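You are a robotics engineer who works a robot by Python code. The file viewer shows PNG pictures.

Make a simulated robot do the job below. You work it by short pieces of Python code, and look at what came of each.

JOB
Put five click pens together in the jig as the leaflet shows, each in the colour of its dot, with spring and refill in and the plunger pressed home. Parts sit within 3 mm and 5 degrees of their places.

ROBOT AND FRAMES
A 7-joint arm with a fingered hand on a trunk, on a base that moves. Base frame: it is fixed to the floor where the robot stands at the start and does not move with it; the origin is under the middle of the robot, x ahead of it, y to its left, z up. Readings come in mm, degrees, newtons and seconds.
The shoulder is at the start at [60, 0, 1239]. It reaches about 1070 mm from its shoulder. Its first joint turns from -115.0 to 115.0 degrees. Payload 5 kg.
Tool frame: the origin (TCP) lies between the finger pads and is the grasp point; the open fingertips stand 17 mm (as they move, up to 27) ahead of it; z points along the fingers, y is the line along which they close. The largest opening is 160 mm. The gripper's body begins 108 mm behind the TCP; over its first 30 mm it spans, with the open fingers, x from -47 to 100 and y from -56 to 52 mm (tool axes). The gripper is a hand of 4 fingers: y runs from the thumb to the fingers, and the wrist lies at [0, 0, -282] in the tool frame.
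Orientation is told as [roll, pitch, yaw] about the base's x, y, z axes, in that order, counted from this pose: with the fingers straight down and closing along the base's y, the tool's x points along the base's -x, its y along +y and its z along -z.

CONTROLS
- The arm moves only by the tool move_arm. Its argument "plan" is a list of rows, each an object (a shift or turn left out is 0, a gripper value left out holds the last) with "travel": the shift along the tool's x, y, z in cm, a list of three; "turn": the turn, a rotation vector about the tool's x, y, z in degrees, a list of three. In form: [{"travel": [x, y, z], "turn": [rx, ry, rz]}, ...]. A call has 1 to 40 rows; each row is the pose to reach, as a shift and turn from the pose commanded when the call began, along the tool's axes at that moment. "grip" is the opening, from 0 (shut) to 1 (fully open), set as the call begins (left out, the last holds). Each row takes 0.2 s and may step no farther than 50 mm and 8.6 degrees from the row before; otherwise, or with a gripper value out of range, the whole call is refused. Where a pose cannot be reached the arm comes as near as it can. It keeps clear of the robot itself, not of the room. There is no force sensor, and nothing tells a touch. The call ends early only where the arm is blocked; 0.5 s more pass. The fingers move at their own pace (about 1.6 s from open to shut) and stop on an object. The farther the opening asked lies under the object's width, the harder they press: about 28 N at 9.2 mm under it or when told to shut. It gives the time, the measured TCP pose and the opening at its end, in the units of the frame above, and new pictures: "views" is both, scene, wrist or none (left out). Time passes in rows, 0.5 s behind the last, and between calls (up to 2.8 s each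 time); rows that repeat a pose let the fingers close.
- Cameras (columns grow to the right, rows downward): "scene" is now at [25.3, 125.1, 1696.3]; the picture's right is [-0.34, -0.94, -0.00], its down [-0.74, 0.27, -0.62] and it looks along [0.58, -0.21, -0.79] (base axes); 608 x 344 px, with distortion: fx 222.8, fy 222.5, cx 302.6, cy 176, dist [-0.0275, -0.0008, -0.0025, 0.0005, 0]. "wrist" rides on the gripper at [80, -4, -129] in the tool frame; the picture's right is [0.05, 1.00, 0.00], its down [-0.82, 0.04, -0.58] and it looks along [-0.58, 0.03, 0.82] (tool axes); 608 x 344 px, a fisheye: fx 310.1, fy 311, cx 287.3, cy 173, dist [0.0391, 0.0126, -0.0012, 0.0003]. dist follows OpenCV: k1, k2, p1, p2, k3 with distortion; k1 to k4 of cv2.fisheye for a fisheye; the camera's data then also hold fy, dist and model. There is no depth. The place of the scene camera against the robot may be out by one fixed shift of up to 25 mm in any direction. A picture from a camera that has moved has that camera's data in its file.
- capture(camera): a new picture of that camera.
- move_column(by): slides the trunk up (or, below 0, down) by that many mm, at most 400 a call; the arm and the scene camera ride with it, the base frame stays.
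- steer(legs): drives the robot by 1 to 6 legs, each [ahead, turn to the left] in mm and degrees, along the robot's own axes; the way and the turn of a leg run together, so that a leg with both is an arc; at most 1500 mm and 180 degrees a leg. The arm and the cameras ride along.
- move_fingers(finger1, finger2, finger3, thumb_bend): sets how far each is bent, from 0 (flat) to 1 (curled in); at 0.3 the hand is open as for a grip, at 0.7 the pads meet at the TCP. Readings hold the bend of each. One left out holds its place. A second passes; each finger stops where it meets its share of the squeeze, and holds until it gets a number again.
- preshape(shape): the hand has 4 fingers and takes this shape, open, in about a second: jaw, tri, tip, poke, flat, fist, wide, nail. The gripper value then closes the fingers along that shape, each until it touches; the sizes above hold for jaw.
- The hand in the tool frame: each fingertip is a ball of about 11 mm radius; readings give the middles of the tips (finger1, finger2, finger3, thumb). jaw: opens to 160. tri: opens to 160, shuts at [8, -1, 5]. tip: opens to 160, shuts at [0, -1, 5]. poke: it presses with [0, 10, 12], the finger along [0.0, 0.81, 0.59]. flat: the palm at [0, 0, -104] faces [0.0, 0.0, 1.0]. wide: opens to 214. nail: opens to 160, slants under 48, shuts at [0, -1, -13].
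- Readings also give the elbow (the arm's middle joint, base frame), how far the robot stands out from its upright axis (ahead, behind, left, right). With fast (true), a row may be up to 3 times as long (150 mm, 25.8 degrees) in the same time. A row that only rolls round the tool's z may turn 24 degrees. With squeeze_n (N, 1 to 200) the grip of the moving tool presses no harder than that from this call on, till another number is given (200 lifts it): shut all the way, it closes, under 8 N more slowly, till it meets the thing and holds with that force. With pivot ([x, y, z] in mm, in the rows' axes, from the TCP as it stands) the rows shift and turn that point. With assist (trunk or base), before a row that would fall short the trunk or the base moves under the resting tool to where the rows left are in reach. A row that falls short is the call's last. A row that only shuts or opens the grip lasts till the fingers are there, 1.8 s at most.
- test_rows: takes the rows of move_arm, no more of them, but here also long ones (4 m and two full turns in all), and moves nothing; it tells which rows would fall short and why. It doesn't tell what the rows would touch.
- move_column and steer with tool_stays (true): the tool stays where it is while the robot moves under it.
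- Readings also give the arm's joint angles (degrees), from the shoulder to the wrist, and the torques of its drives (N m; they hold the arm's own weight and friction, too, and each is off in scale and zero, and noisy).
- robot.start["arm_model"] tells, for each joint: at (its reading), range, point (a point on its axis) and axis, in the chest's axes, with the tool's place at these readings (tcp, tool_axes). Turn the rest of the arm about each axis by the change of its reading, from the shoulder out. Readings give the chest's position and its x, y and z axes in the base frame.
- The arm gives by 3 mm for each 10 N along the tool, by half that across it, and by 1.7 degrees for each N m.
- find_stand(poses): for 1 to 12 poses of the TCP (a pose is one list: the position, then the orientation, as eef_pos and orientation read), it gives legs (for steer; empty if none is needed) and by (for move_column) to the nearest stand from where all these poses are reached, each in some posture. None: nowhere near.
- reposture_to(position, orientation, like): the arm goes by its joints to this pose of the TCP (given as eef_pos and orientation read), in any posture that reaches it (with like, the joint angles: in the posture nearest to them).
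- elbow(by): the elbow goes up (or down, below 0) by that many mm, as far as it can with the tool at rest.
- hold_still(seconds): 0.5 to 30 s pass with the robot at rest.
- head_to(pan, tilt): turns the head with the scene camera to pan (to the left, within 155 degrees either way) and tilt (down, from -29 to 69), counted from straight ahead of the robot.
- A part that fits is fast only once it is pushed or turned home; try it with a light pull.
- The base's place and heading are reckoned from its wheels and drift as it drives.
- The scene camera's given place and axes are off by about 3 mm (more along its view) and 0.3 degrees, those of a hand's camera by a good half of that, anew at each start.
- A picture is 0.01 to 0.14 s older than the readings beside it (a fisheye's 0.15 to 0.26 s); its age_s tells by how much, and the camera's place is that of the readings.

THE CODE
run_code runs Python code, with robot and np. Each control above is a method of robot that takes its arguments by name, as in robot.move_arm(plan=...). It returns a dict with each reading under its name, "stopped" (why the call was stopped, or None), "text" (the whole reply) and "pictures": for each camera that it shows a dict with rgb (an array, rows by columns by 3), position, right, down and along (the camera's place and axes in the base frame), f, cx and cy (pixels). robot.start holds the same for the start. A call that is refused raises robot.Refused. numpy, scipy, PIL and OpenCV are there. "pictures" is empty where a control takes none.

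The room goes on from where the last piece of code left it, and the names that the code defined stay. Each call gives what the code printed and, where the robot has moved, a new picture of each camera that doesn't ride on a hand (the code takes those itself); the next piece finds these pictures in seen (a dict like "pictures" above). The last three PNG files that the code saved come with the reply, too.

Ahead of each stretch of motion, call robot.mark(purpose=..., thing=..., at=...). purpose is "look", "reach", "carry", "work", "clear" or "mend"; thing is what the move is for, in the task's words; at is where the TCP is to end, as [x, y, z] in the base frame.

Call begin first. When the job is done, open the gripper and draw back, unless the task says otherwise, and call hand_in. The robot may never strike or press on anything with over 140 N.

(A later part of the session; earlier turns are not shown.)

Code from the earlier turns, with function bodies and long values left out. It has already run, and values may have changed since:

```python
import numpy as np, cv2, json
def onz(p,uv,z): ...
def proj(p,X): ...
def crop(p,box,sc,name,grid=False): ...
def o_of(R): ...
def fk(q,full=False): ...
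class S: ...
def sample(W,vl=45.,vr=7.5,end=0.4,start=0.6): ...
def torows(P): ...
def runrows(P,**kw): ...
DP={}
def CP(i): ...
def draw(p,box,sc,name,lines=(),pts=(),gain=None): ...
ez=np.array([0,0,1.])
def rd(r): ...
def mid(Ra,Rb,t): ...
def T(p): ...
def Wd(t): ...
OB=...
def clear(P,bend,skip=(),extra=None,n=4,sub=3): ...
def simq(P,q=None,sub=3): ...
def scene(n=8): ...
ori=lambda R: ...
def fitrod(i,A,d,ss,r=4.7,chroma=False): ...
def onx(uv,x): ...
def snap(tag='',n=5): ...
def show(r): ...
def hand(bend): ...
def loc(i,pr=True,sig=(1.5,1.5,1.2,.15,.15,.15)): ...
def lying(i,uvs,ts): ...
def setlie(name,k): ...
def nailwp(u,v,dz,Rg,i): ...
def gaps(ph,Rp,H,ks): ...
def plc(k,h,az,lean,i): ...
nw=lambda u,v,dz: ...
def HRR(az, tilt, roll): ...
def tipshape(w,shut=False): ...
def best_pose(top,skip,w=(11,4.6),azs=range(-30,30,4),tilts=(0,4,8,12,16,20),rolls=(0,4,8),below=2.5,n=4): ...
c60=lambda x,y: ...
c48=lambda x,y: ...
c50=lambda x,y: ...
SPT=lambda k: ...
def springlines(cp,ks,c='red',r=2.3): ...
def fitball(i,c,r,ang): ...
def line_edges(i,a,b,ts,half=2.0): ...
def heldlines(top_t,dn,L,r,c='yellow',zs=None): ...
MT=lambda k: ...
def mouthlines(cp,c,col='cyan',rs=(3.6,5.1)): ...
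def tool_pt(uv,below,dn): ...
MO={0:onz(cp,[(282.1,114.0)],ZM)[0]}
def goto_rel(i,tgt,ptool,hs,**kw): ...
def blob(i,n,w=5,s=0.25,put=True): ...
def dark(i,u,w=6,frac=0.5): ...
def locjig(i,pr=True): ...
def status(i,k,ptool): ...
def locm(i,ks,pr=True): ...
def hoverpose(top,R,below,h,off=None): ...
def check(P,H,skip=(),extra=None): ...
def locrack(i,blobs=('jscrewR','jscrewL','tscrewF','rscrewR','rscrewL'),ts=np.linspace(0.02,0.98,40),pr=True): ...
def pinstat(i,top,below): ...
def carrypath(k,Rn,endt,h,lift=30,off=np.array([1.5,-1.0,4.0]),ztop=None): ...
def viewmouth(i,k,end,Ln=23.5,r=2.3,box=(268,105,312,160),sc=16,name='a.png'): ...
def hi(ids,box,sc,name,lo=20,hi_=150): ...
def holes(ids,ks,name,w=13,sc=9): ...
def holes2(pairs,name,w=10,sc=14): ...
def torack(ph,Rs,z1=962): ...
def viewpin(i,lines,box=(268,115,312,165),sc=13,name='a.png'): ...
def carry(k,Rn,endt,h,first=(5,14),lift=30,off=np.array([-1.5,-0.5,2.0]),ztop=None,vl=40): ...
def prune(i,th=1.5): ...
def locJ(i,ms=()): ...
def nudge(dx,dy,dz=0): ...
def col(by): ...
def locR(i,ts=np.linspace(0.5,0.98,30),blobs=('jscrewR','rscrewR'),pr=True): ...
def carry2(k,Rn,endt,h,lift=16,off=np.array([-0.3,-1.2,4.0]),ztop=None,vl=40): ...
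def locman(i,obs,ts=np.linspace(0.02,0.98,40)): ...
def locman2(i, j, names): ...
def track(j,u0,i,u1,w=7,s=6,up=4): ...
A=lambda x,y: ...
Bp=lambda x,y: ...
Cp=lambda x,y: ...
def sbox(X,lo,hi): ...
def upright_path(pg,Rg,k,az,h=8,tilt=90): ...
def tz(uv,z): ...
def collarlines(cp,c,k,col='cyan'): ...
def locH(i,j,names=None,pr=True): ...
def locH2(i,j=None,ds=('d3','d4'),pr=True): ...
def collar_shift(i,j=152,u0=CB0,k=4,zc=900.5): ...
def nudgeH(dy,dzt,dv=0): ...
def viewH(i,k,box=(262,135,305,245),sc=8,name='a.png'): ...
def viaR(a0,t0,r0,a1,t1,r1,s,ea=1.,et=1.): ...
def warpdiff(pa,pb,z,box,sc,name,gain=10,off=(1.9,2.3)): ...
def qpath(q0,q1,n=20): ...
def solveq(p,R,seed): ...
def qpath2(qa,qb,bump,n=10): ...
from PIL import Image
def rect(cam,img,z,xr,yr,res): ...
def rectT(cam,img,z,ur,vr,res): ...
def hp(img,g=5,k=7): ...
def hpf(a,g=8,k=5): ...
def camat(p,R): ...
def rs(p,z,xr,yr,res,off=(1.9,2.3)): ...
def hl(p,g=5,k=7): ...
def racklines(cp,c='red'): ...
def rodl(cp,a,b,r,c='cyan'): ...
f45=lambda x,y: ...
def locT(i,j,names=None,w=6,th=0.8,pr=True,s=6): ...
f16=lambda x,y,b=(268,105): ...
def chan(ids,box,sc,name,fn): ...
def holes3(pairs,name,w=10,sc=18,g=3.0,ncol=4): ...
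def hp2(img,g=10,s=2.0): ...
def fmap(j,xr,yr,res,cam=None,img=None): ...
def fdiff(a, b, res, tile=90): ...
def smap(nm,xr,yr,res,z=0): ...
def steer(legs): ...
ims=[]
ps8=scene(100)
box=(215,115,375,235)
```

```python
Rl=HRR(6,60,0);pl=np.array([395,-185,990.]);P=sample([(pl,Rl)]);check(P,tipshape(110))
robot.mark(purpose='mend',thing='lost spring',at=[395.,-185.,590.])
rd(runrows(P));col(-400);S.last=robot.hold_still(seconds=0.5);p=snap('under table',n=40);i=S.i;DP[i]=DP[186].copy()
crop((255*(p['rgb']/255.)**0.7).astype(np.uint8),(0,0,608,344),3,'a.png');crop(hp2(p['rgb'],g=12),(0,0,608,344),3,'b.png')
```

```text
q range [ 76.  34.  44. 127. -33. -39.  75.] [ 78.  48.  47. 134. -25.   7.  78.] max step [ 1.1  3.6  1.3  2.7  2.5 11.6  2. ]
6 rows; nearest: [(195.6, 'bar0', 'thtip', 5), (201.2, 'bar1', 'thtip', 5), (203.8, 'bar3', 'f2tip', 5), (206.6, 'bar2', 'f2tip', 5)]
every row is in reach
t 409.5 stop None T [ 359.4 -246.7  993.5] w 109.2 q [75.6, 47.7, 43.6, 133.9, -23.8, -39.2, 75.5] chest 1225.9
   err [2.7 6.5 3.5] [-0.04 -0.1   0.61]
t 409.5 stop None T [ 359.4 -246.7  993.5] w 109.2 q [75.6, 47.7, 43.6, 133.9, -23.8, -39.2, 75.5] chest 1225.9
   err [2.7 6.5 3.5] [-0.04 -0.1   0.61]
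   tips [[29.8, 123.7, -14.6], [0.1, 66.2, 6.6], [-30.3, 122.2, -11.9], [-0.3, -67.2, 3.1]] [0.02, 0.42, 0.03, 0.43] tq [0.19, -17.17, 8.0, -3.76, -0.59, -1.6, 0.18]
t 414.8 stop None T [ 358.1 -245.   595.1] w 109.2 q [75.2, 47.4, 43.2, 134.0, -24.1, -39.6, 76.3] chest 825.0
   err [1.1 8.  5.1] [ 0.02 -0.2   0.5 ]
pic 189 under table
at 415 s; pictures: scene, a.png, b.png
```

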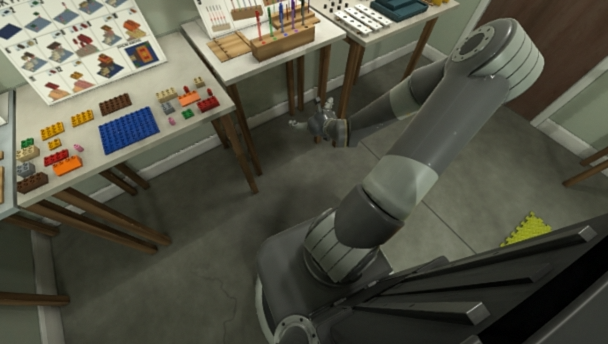

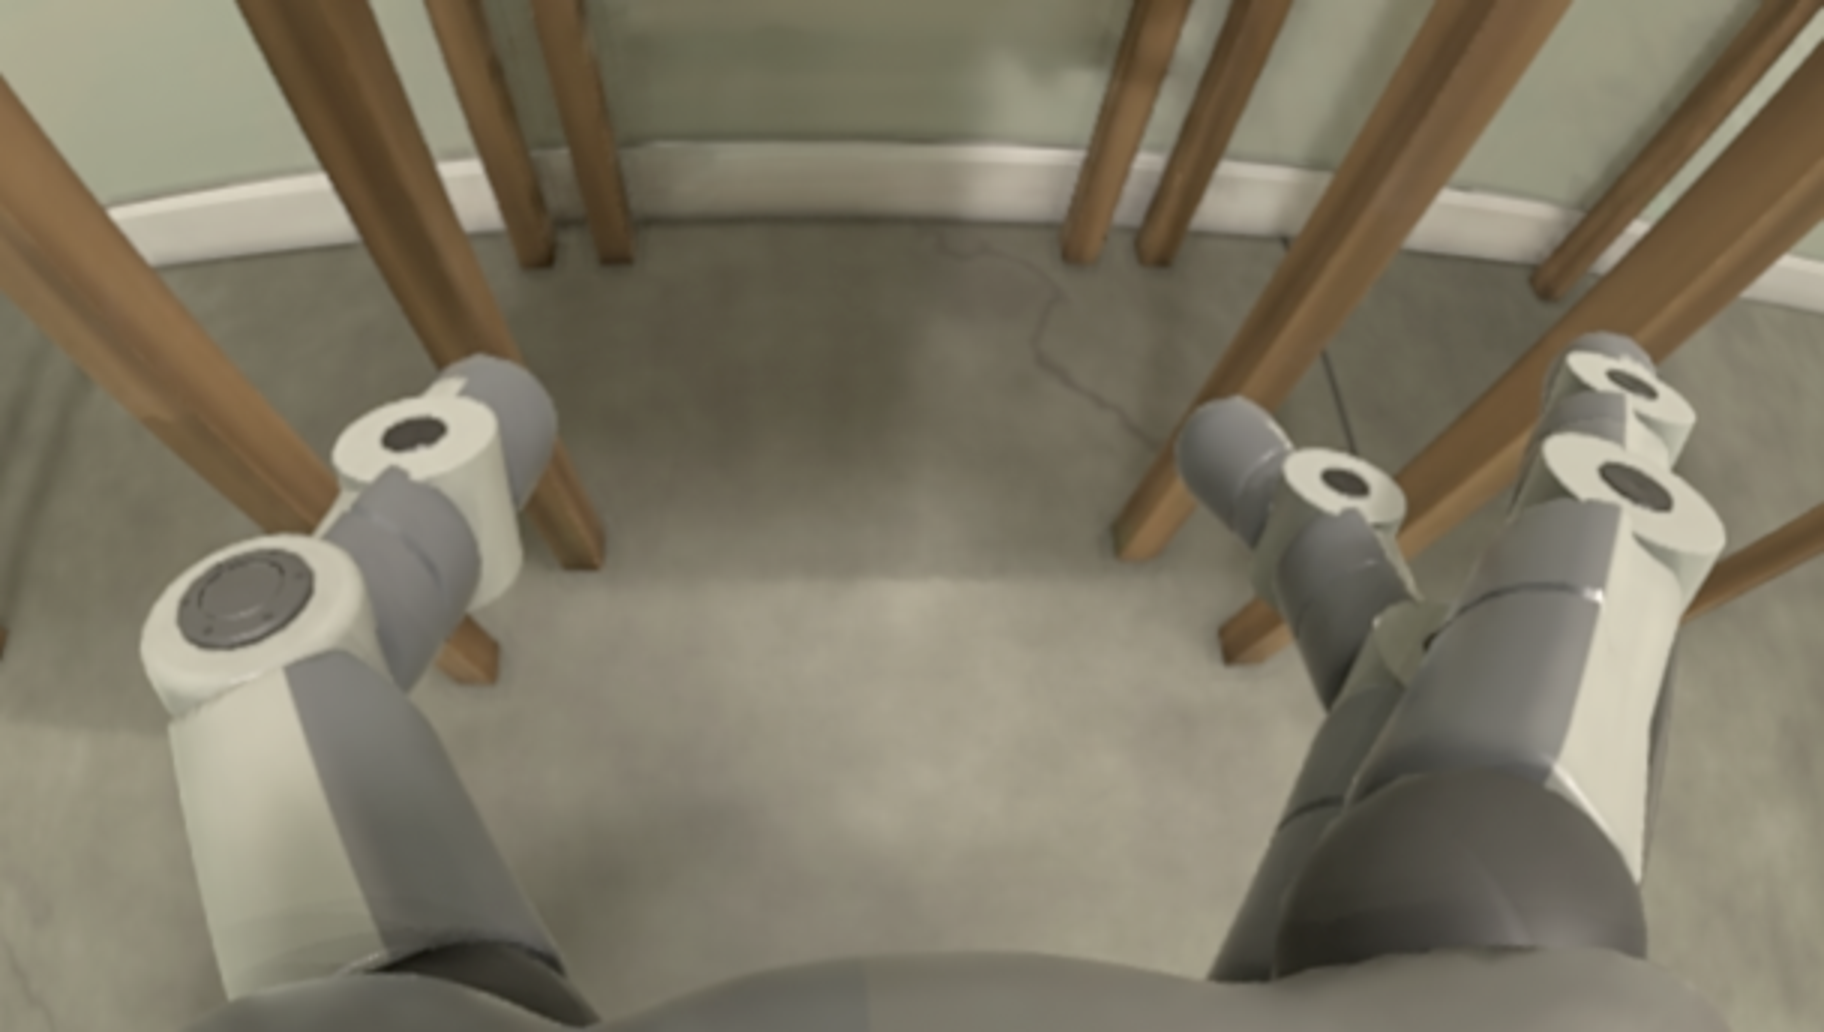

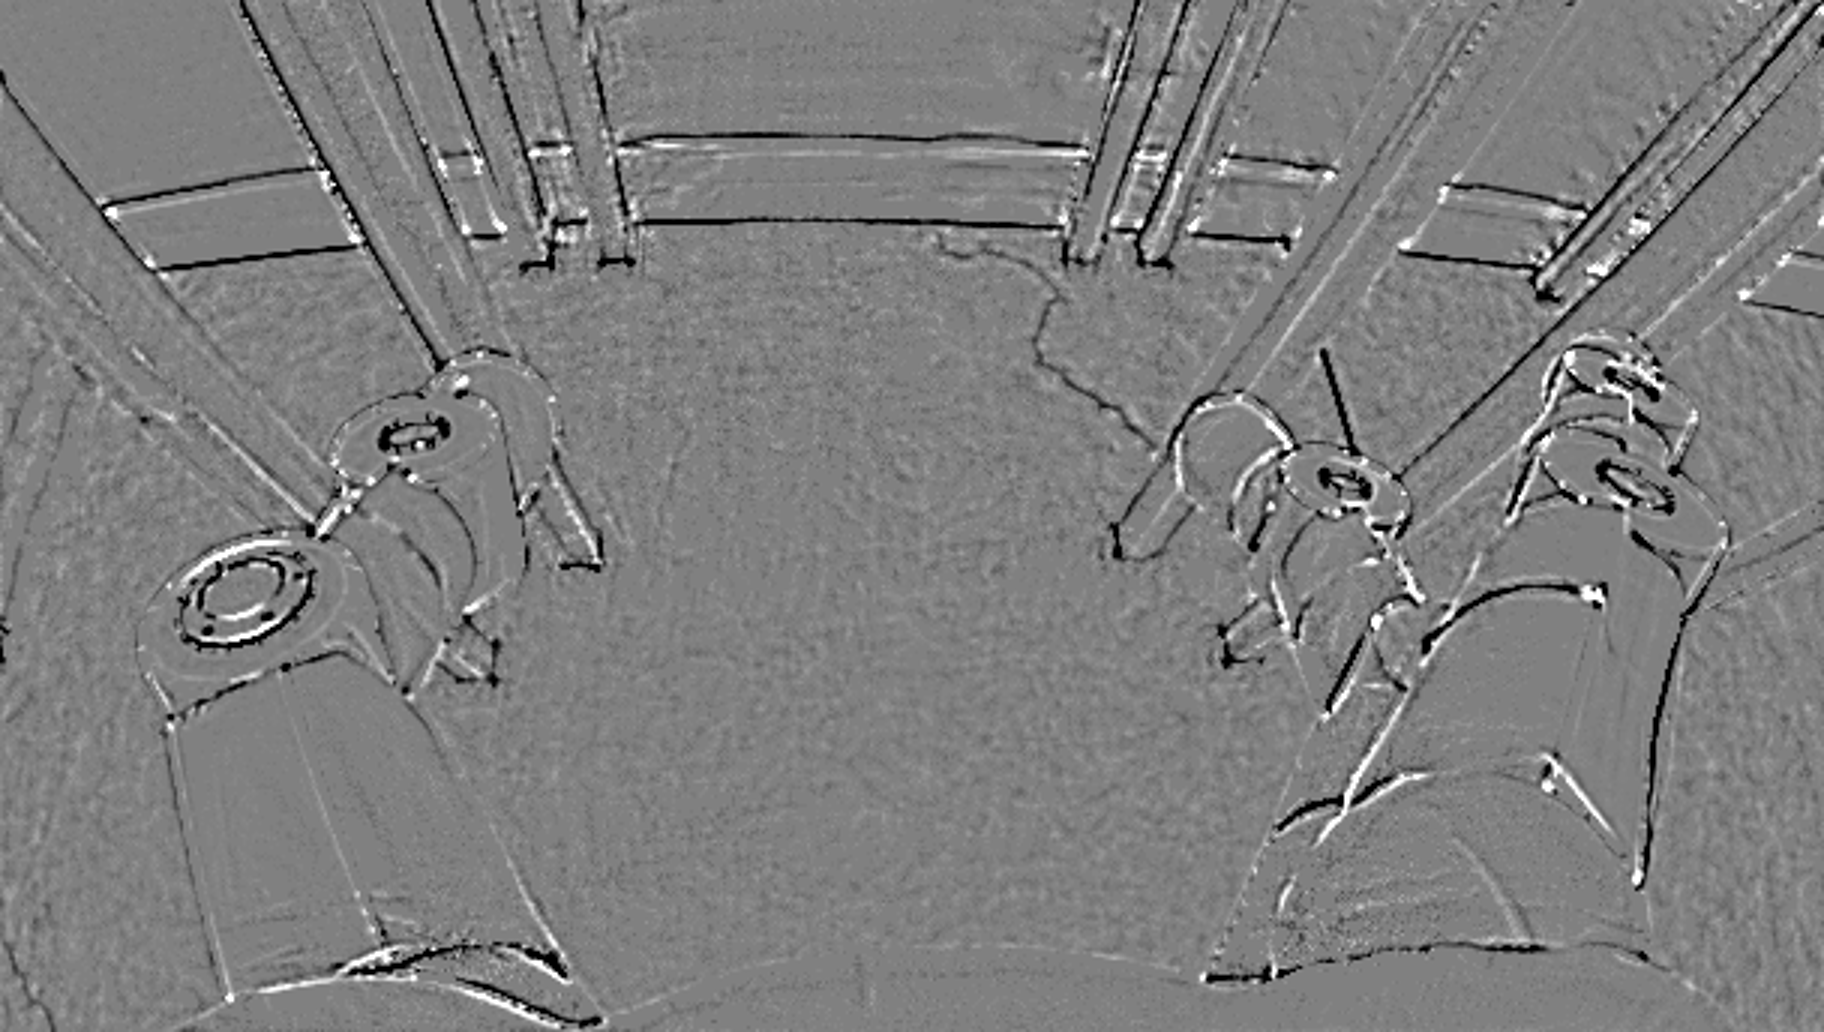

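```python
ps9=scene(100)
box=(150,70,400,230)
crop((np.clip(ps9['avg']/85.,0,1)**0.8*255).astype(np.uint8),box,7.2,'a.png')
crop(hp2(ps9['avg'],g=12),box,7.2,'b.png')
crop(ps9,(180,0,380,80),9,'c.png')
```

```text
at 415 s; pictures: a.png, b.png, c.png
```

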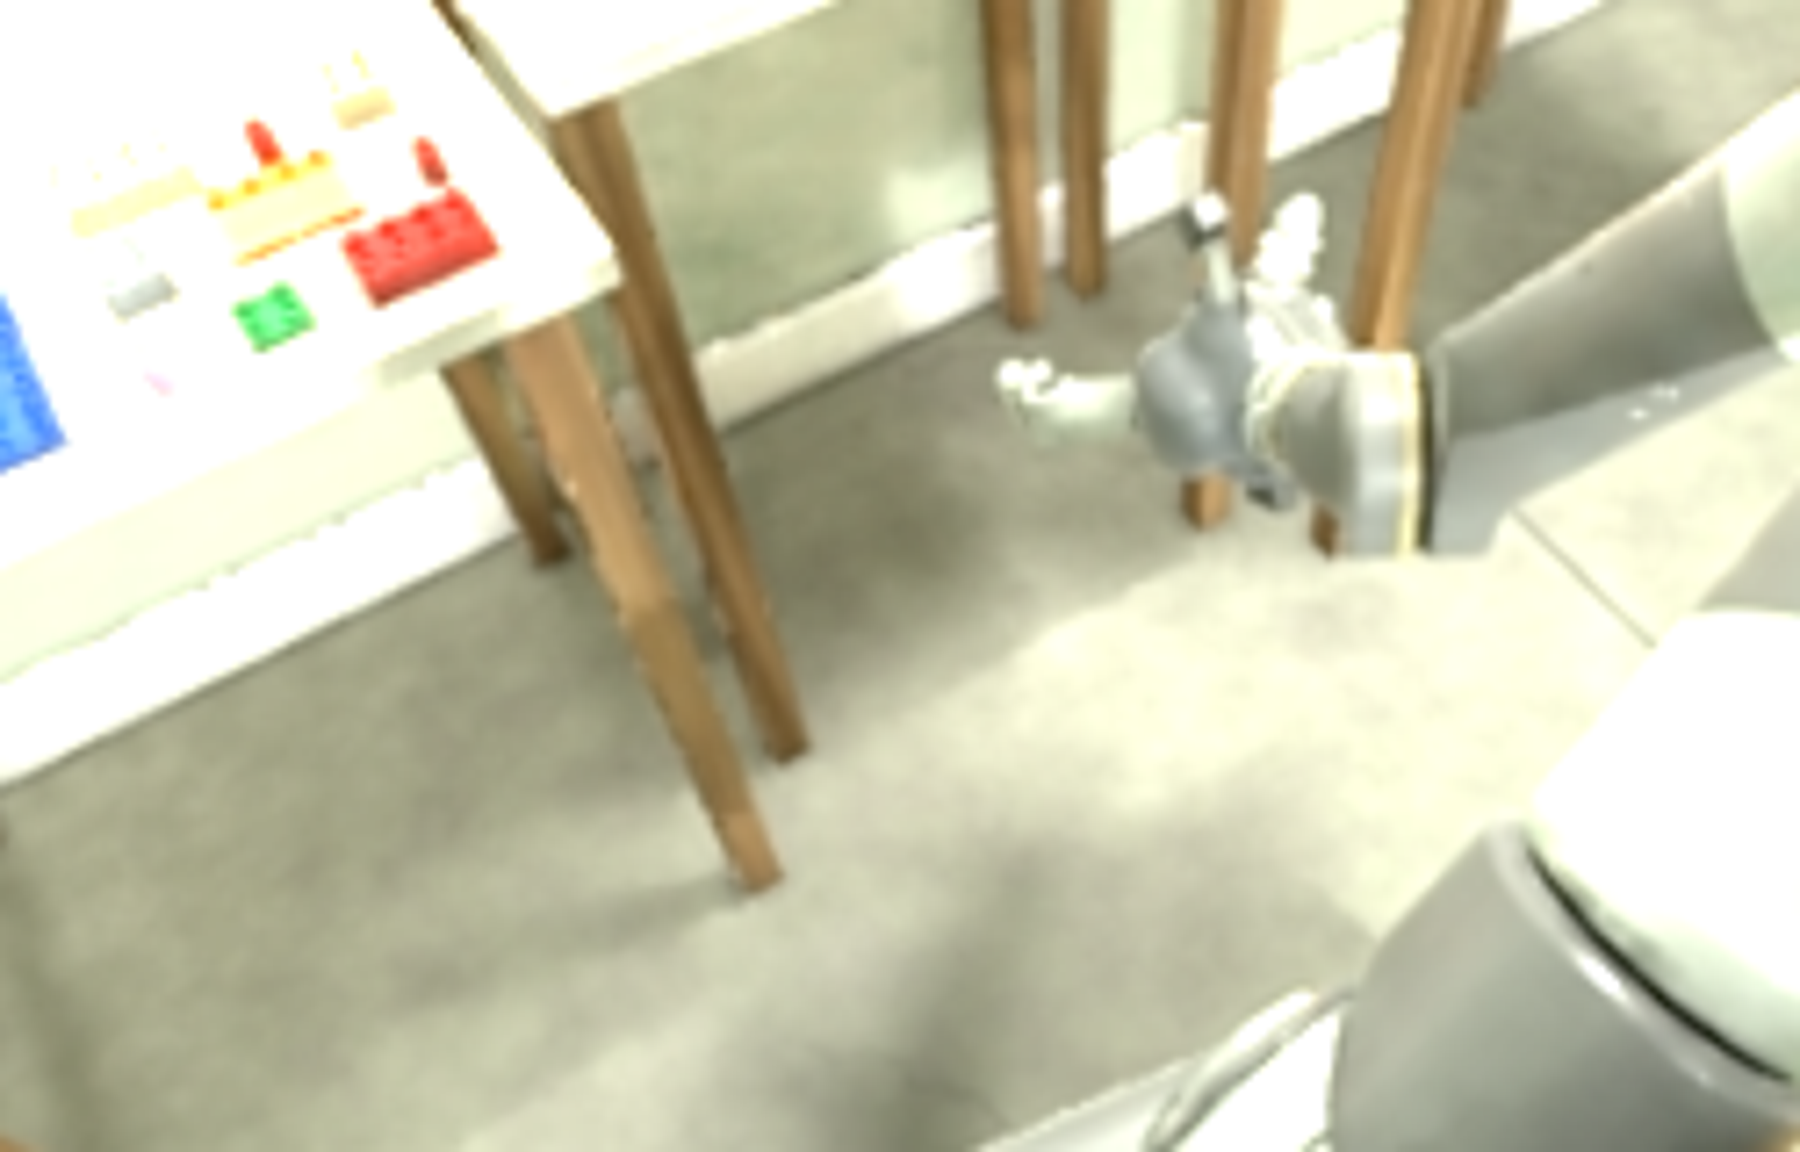

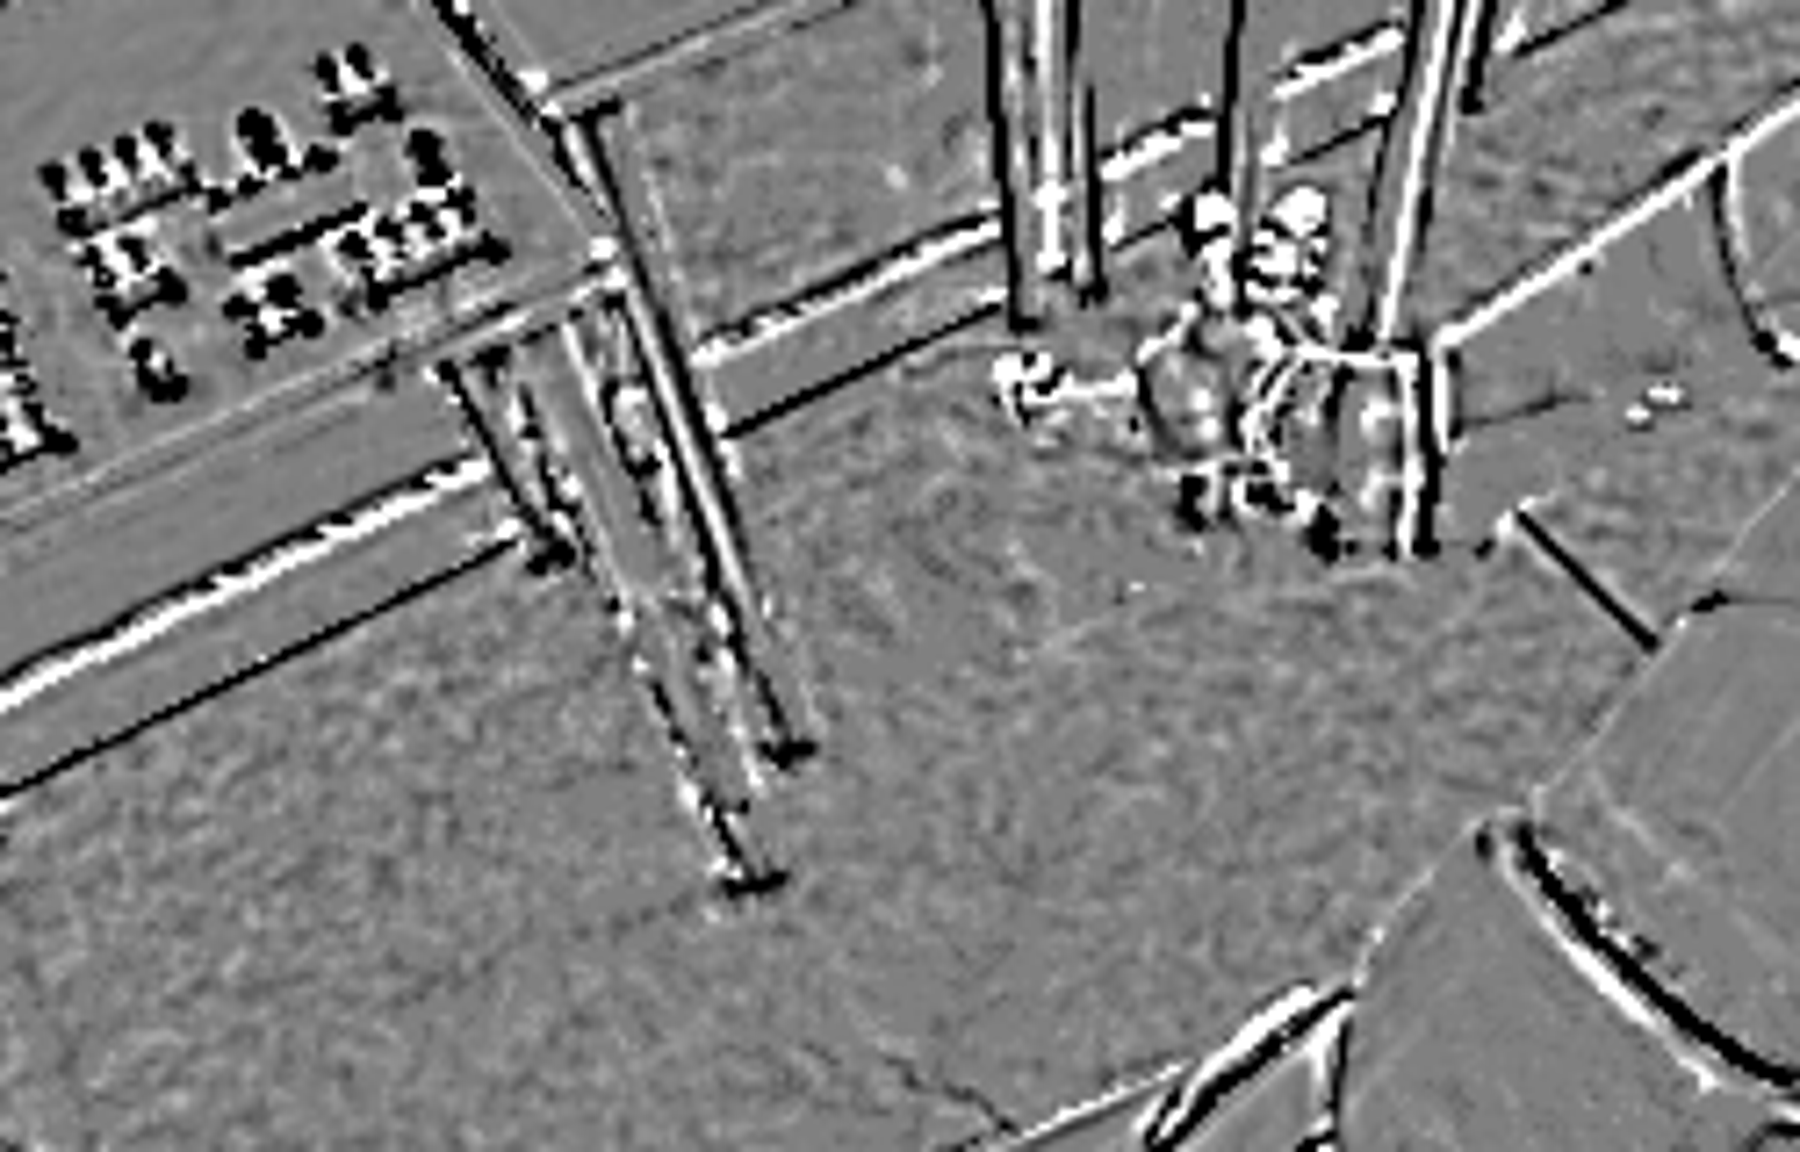

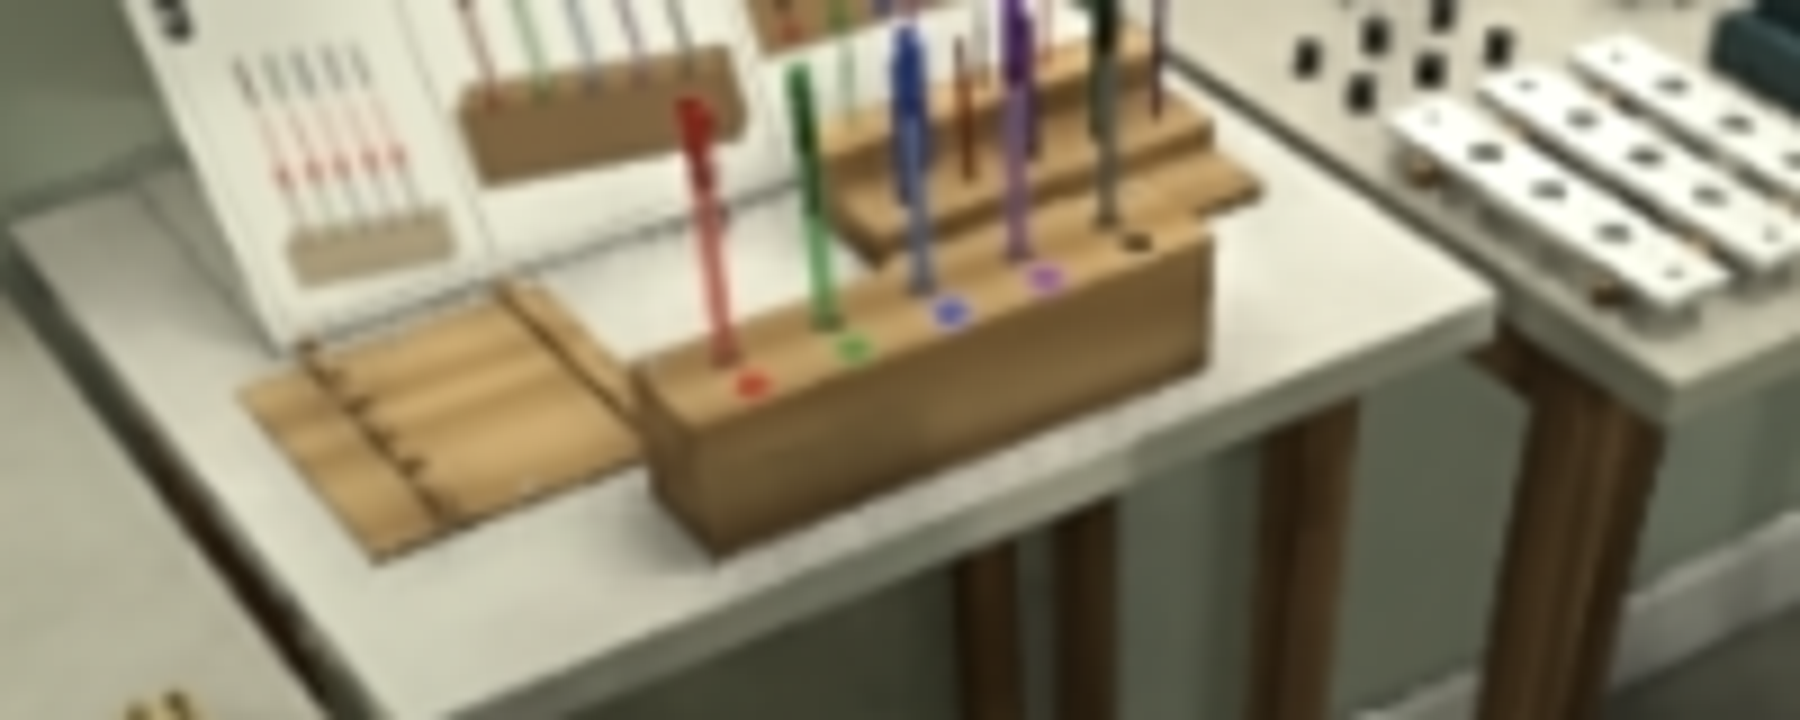

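```python
cp=CP(189)
legs=onz(cp,[(194,189),(159,227),(379,186),(414,220),(205,88),(179,89),(360,88),(385,88)],0);print(legs.round())
Rl=HRR(8,52,0);pl=np.array([560,-170,265.]);P=sample([(pl,Rl)]);check(P,tipshape(110));print(simq(P)[-1])
c=camat(pl,Rl);print(c['position'])
for X in [(700,-450,0),(800,-430,0),(950,-400,0),(700,120,0),(800,140,0),(950,170,0)]: print(X,proj(c,X).round())
q=simq(P)[-1];f=fk(q,True);print((f[3]+np.array(S.last['chest position'])).round())
```

```text
[[ 581.   67.    0.]
 [ 466.  132.    0.]
 [ 667. -410.    0.]
 [ 585. -511.    0.]
 [ 909.  128.    0.]
 [ 895.  211.    0.]
 [ 995. -349.    0.]
 [1015. -432.    0.]]
q range [ 46.  51.  31.  79. -30. -41.  69.] [ 71.  93.  40. 131. -20. -28.  74.] max step [4.3 5.1 2.8 7.4 2.4 2.8 2.1]
10 rows; nearest: [(-54.2, 'leaflet', 'thtip', 9), (158.7, 'table', 'cam', 3), (205.8, 'next', 'f1tip', 0), (217.9, 'jig', 'cam', 2)]
every row is in reach
[ 46.07  93.1   31.1   78.79 -30.31 -27.62  71.26]
[ 505.28 -172.01  409.45]
(700, -450, 0) [[469. 163.]]
(800, -430, 0) [[456. 106.]]
(950, -400, 0) [[436.  36.]]
(700, 120, 0) [[120. 100.]]
(800, 140, 0) [[132.  51.]]
(950, 170, 0) [[149.  -8.]]
[[-147.   -2.  725.]
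 [-147.   -2.  825.]
 [ -66.  -85.  819.]
 [ 135. -265.  771.]
 [ 218. -265.  668.]
 [ 343. -200.  441.]
 [ 398. -192.  398.]]
at 415 s; pictures: scene
```

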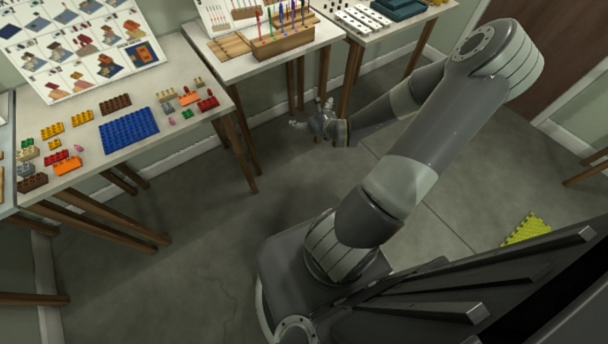

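```python
Rl=HRR(8,45,0);pl=np.array([560,-180,300.]);P=sample([(pl,Rl)]);print(simq(P)[-1])
robot.mark(purpose='mend',thing='lost spring',at=[float(x) for x in pl])
rd(runrows(P));S.last=robot.hold_still(seconds=0.5);p=snap('under table 2',n=40);i=S.i;DP[i]=DP[186].copy()
crop((255*(p['rgb']/255.)**0.7).astype(np.uint8),(0,0,608,344),3,'a.png');crop(hp2(p['rgb'],g=10),(0,0,608,344),3,'b.png')
```

```text
[ 43.4   84.39  28.69  82.34 -23.37 -18.5   67.56]
t 417.7 stop None T [ 525.5 -268.7  306.6] w 109.2 q [43.5, 84.7, 29.3, 82.0, -22.9, -18.2, 66.8] chest 828.4
   err [5.1 9.6 6.6] [ 0.25 -0.27  0.41]
t 417.7 stop None T [ 525.5 -268.7  306.6] w 109.2 q [43.5, 84.7, 29.3, 82.0, -22.9, -18.2, 66.8] chest 828.4
   err [5.1 9.6 6.6] [ 0.25 -0.27  0.41]
   tips [[29.8, 123.7, -14.6], [0.1, 66.2, 6.6], [-30.3, 122.2, -11.9], [-0.3, -67.2, 3.1]] [0.02, 0.42, 0.03, 0.43] tq [1.51, -28.39, 7.03, -5.43, -0.26, -1.31, 0.07]
pic 190 under table 2
at 418 s; pictures: scene, a.png, b.png
```

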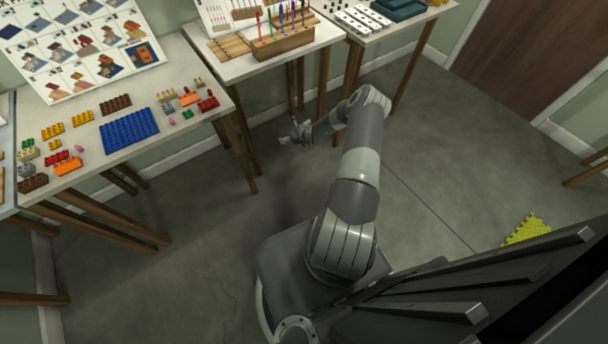

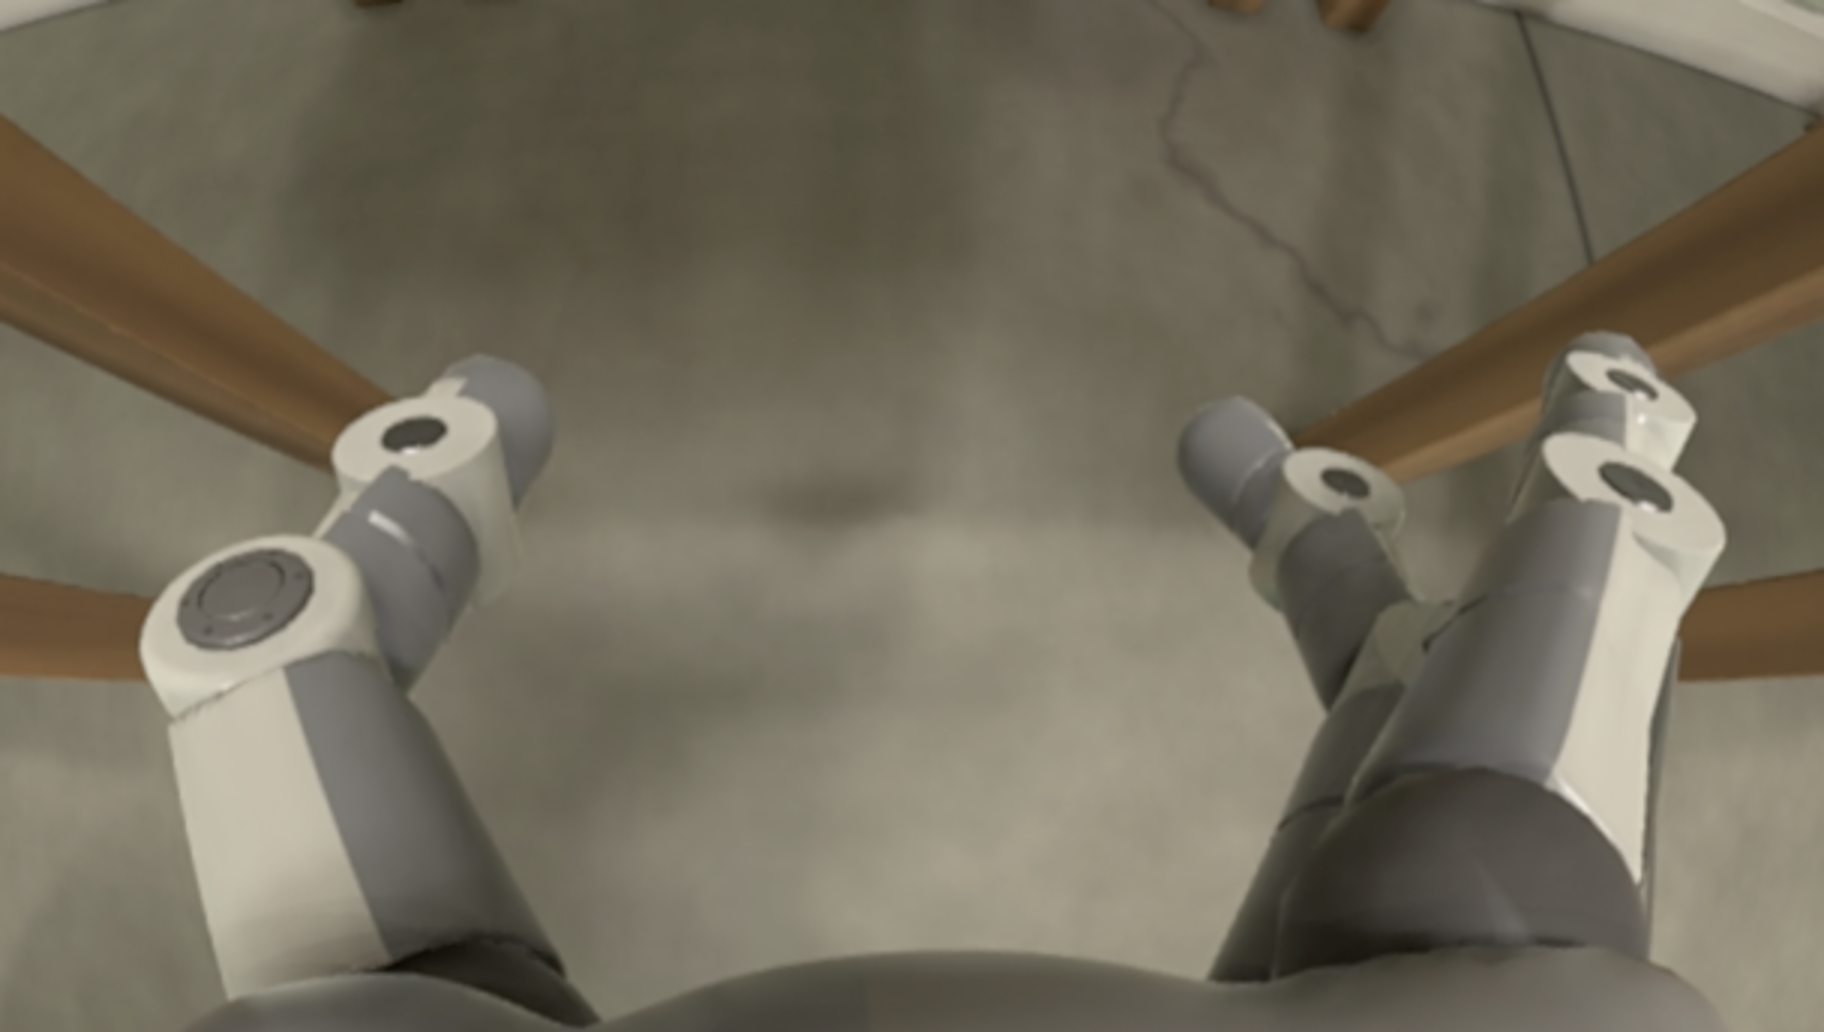

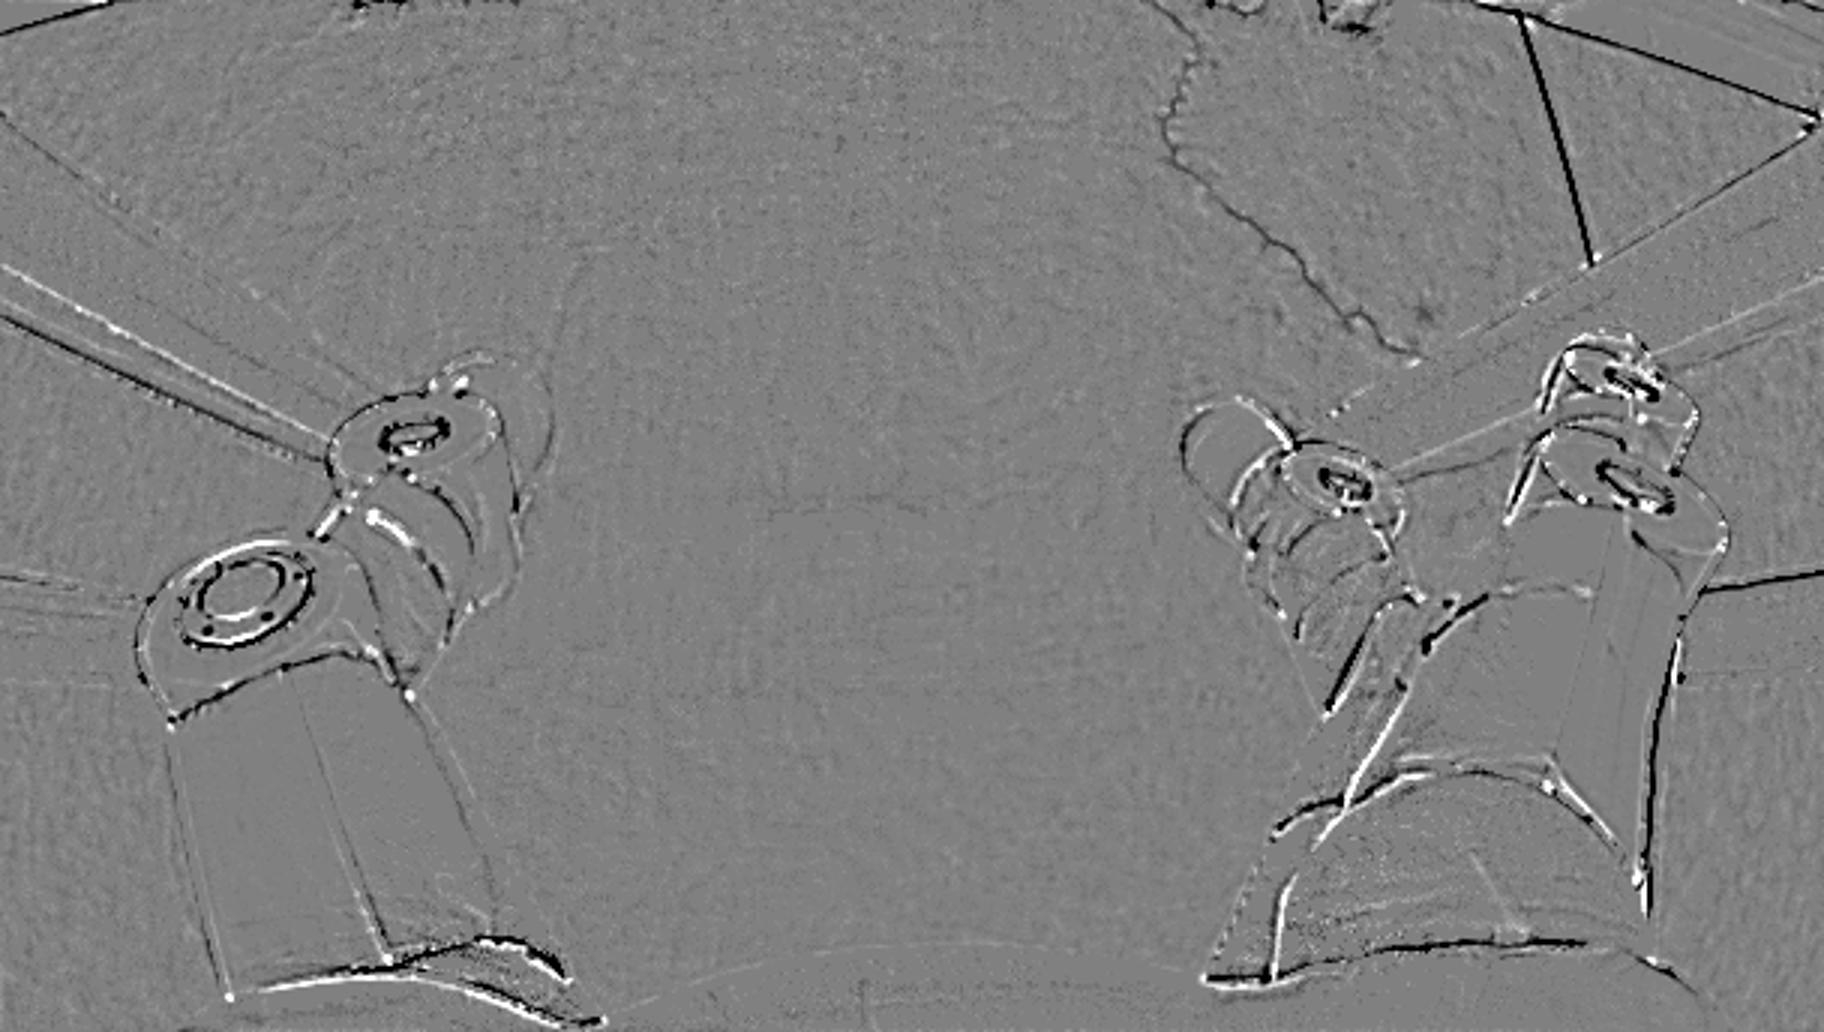

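```python
p=snap('under table 2 avg',n=100);i=S.i;DP[i]=DP[186].copy();cp=CP(i)
X=onz(cp,[(474.3,104)],2)[0];print(X,T(X))
a=p['rgb'].astype(float);sub=a[84:124,452:496];m=np.median(sub.reshape(-1,3),0)
crop(np.clip(128+(a/m-1)*128*4,0,255).astype(np.uint8),(452,84,496,124),22,'a.png')
o=[]
for j in (50,51,188,189,i):
    m=np.clip(rect(CP(j),S.pics[j]['rgb'],0,(X[0]-90,X[0]+90),(X[1]-90,X[1]+90),0.5),0,255);m=m/np.median(m);o.append(np.clip((m-0.6)*330,0,255).astype(np.uint8))
Image.fromarray(np.hstack(o)).save('b.png')
```

```text
pic 191 under table 2 avg
[ 799.58 -481.69    2.  ] [ 700.57 -616.89    2.  ]
at 418 s; pictures: a.png, b.png
```

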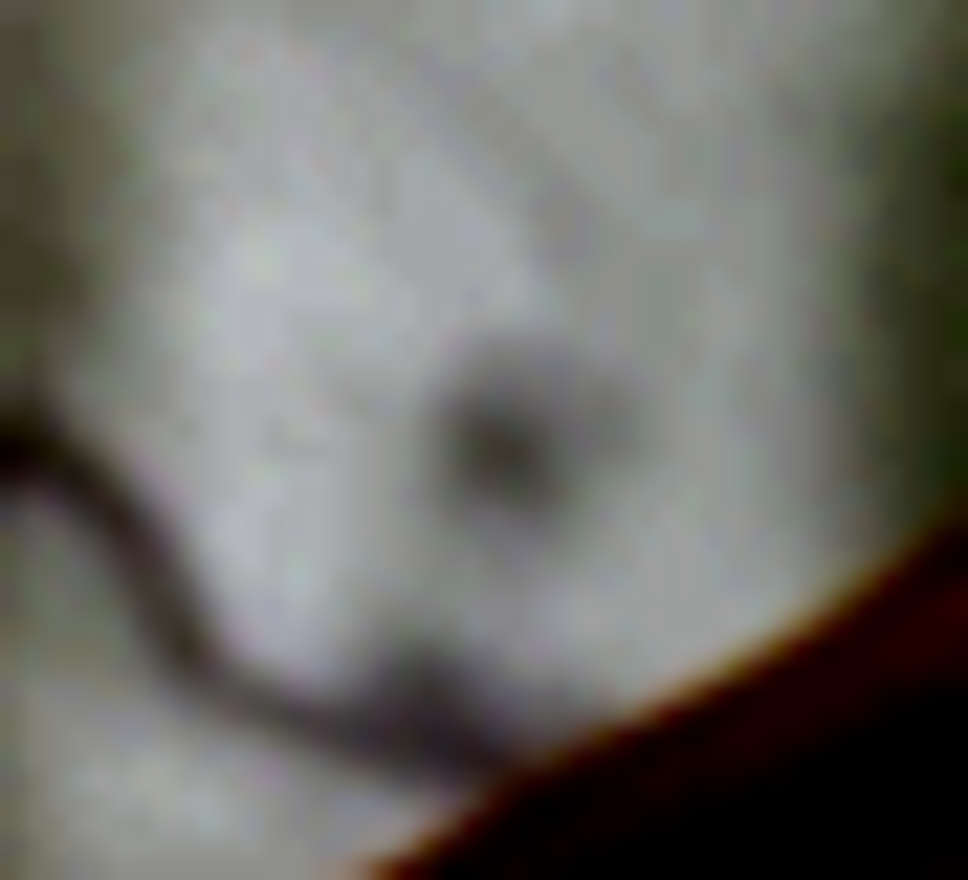

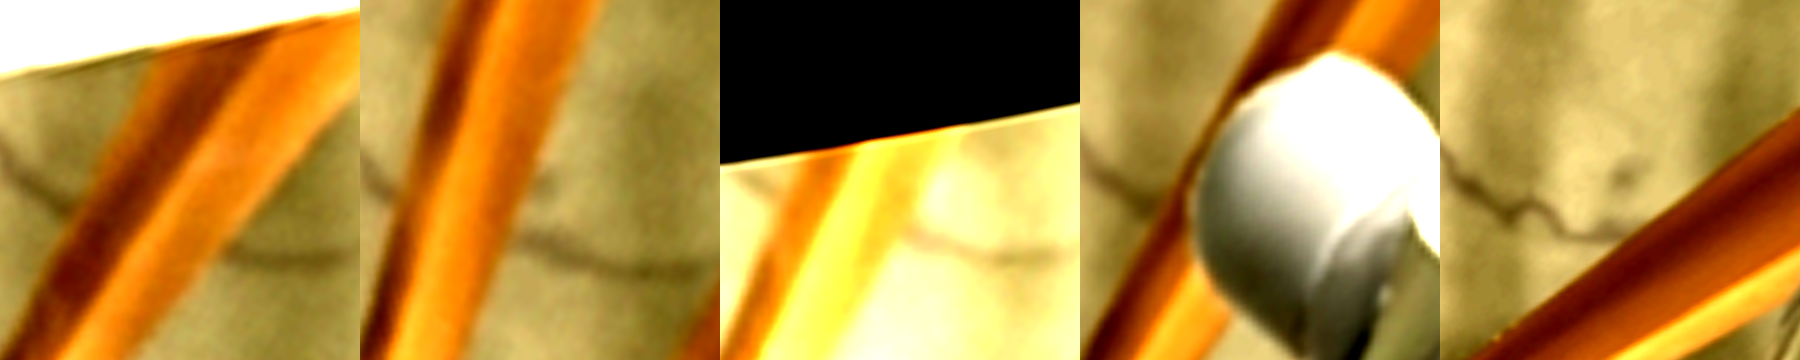

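```python
Rc=HRR(-6,5,-4.4)
tgt=Wd([566,-345,985])-np.array([218,4,400]);print(tgt)
P=sample([(np.array([440,-205,450.]),mid(S.R,Rc,.4)),(tgt,Rc)]);Q=simq(P);print(Q.round());r=robot.test_rows(plan=torows(P));print(r['text'][:200])
OBs=dict(OB);OB.pop('leaflet');clear(P,tipshape(110));clear([(tgt+ez*z,Rc) for z in (0,100,200,300,400)],tipshape(110));OB.update(OBs)
```

```text
[ 400.57 -242.24  585.  ]
[[ 43.  79.  26.  89. -18. -19.  67.]
 [ 43.  71.  24.  97. -14. -19.  68.]
 [ 43.  64.  22. 103. -12. -17.  68.]
 [ 42.  56.  21. 108. -10. -11.  68.]
 [ 38.  48.  17. 110.  -9.  -1.  68.]
 [ 33.  42.  12. 109. -10.  13.  68.]
 [ 29.  38.   8. 105. -13.  27.  68.]
 [ 26.  37.   5. 101. -17.  39.  68.]
 [ 24.  36.   3.  98. -19.  46.  67.]]
every row is in reach
fingertips at the last pose, as now bent (base frame): [[421.0, -362.0, 615.0], [398.0, -303.0, 587.0], [362.0, -355.0, 607.0], [411.0, -170.0, 580.0]]
9 rows; nearest: [(61.3, 'table', 'cam', 8), (98.2, 'jig', 'cam', 8), (151.2, 'bar2', 'cam', 8), (153.5, 'bar3', 'cam', 8)]
5 rows; nearest: [(61.3, 'table', 'cam', 1), (82.6, 'jig', 'cam', 1), (109.8, 'bar2', 'cam', 2), (112.8, 'bar3', 'cam', 2)]
at 418 s; pictures: scene
```

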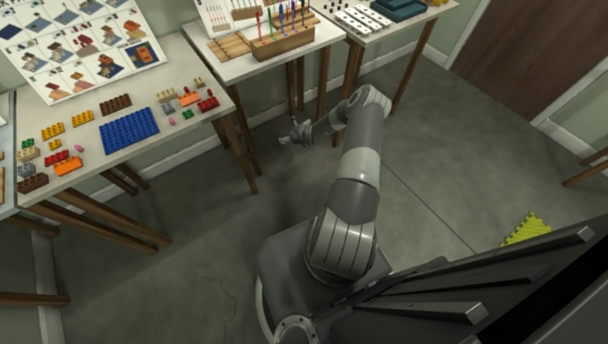

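```python
robot.mark(purpose='mend',thing='lost spring',at=[float(x) for x in Wd([566,-345,985])])
rd(runrows(P));p=snap('toward base',n=30);i=S.i;DP[i]=DP[186].copy()
crop((255*(p['rgb']/255.)**0.7).astype(np.uint8),(0,0,608,344),3,'a.png');crop(hp2(p['rgb'],g=10),(0,0,608,344),3,'b.png')
```

```text
t 420.4 stop None T [ 353.5 -299.8  590.6] w 109.2 q [25.7, 35.9, 4.8, 98.5, -20.7, 46.5, 68.2] chest 825.7
   err [ 0.8 10.4  5.6] [ 0.3  -0.14  0.14]
t 420.4 stop None T [ 353.5 -299.8  590.6] w 109.2 q [25.7, 35.9, 4.8, 98.5, -20.7, 46.5, 68.2] chest 825.7
   err [ 0.8 10.4  5.6] [ 0.3  -0.14  0.14]
   tips [[29.8, 123.7, -14.6], [0.1, 66.2, 6.6], [-30.3, 122.2, -11.9], [-0.3, -67.2, 3.1]] [0.02, 0.42, 0.03, 0.43] tq [-0.43, -25.22, 0.49, -10.21, -0.05, -0.23, 0.13]
pic 192 toward base
at 420 s; pictures: scene, a.png, b.png
```

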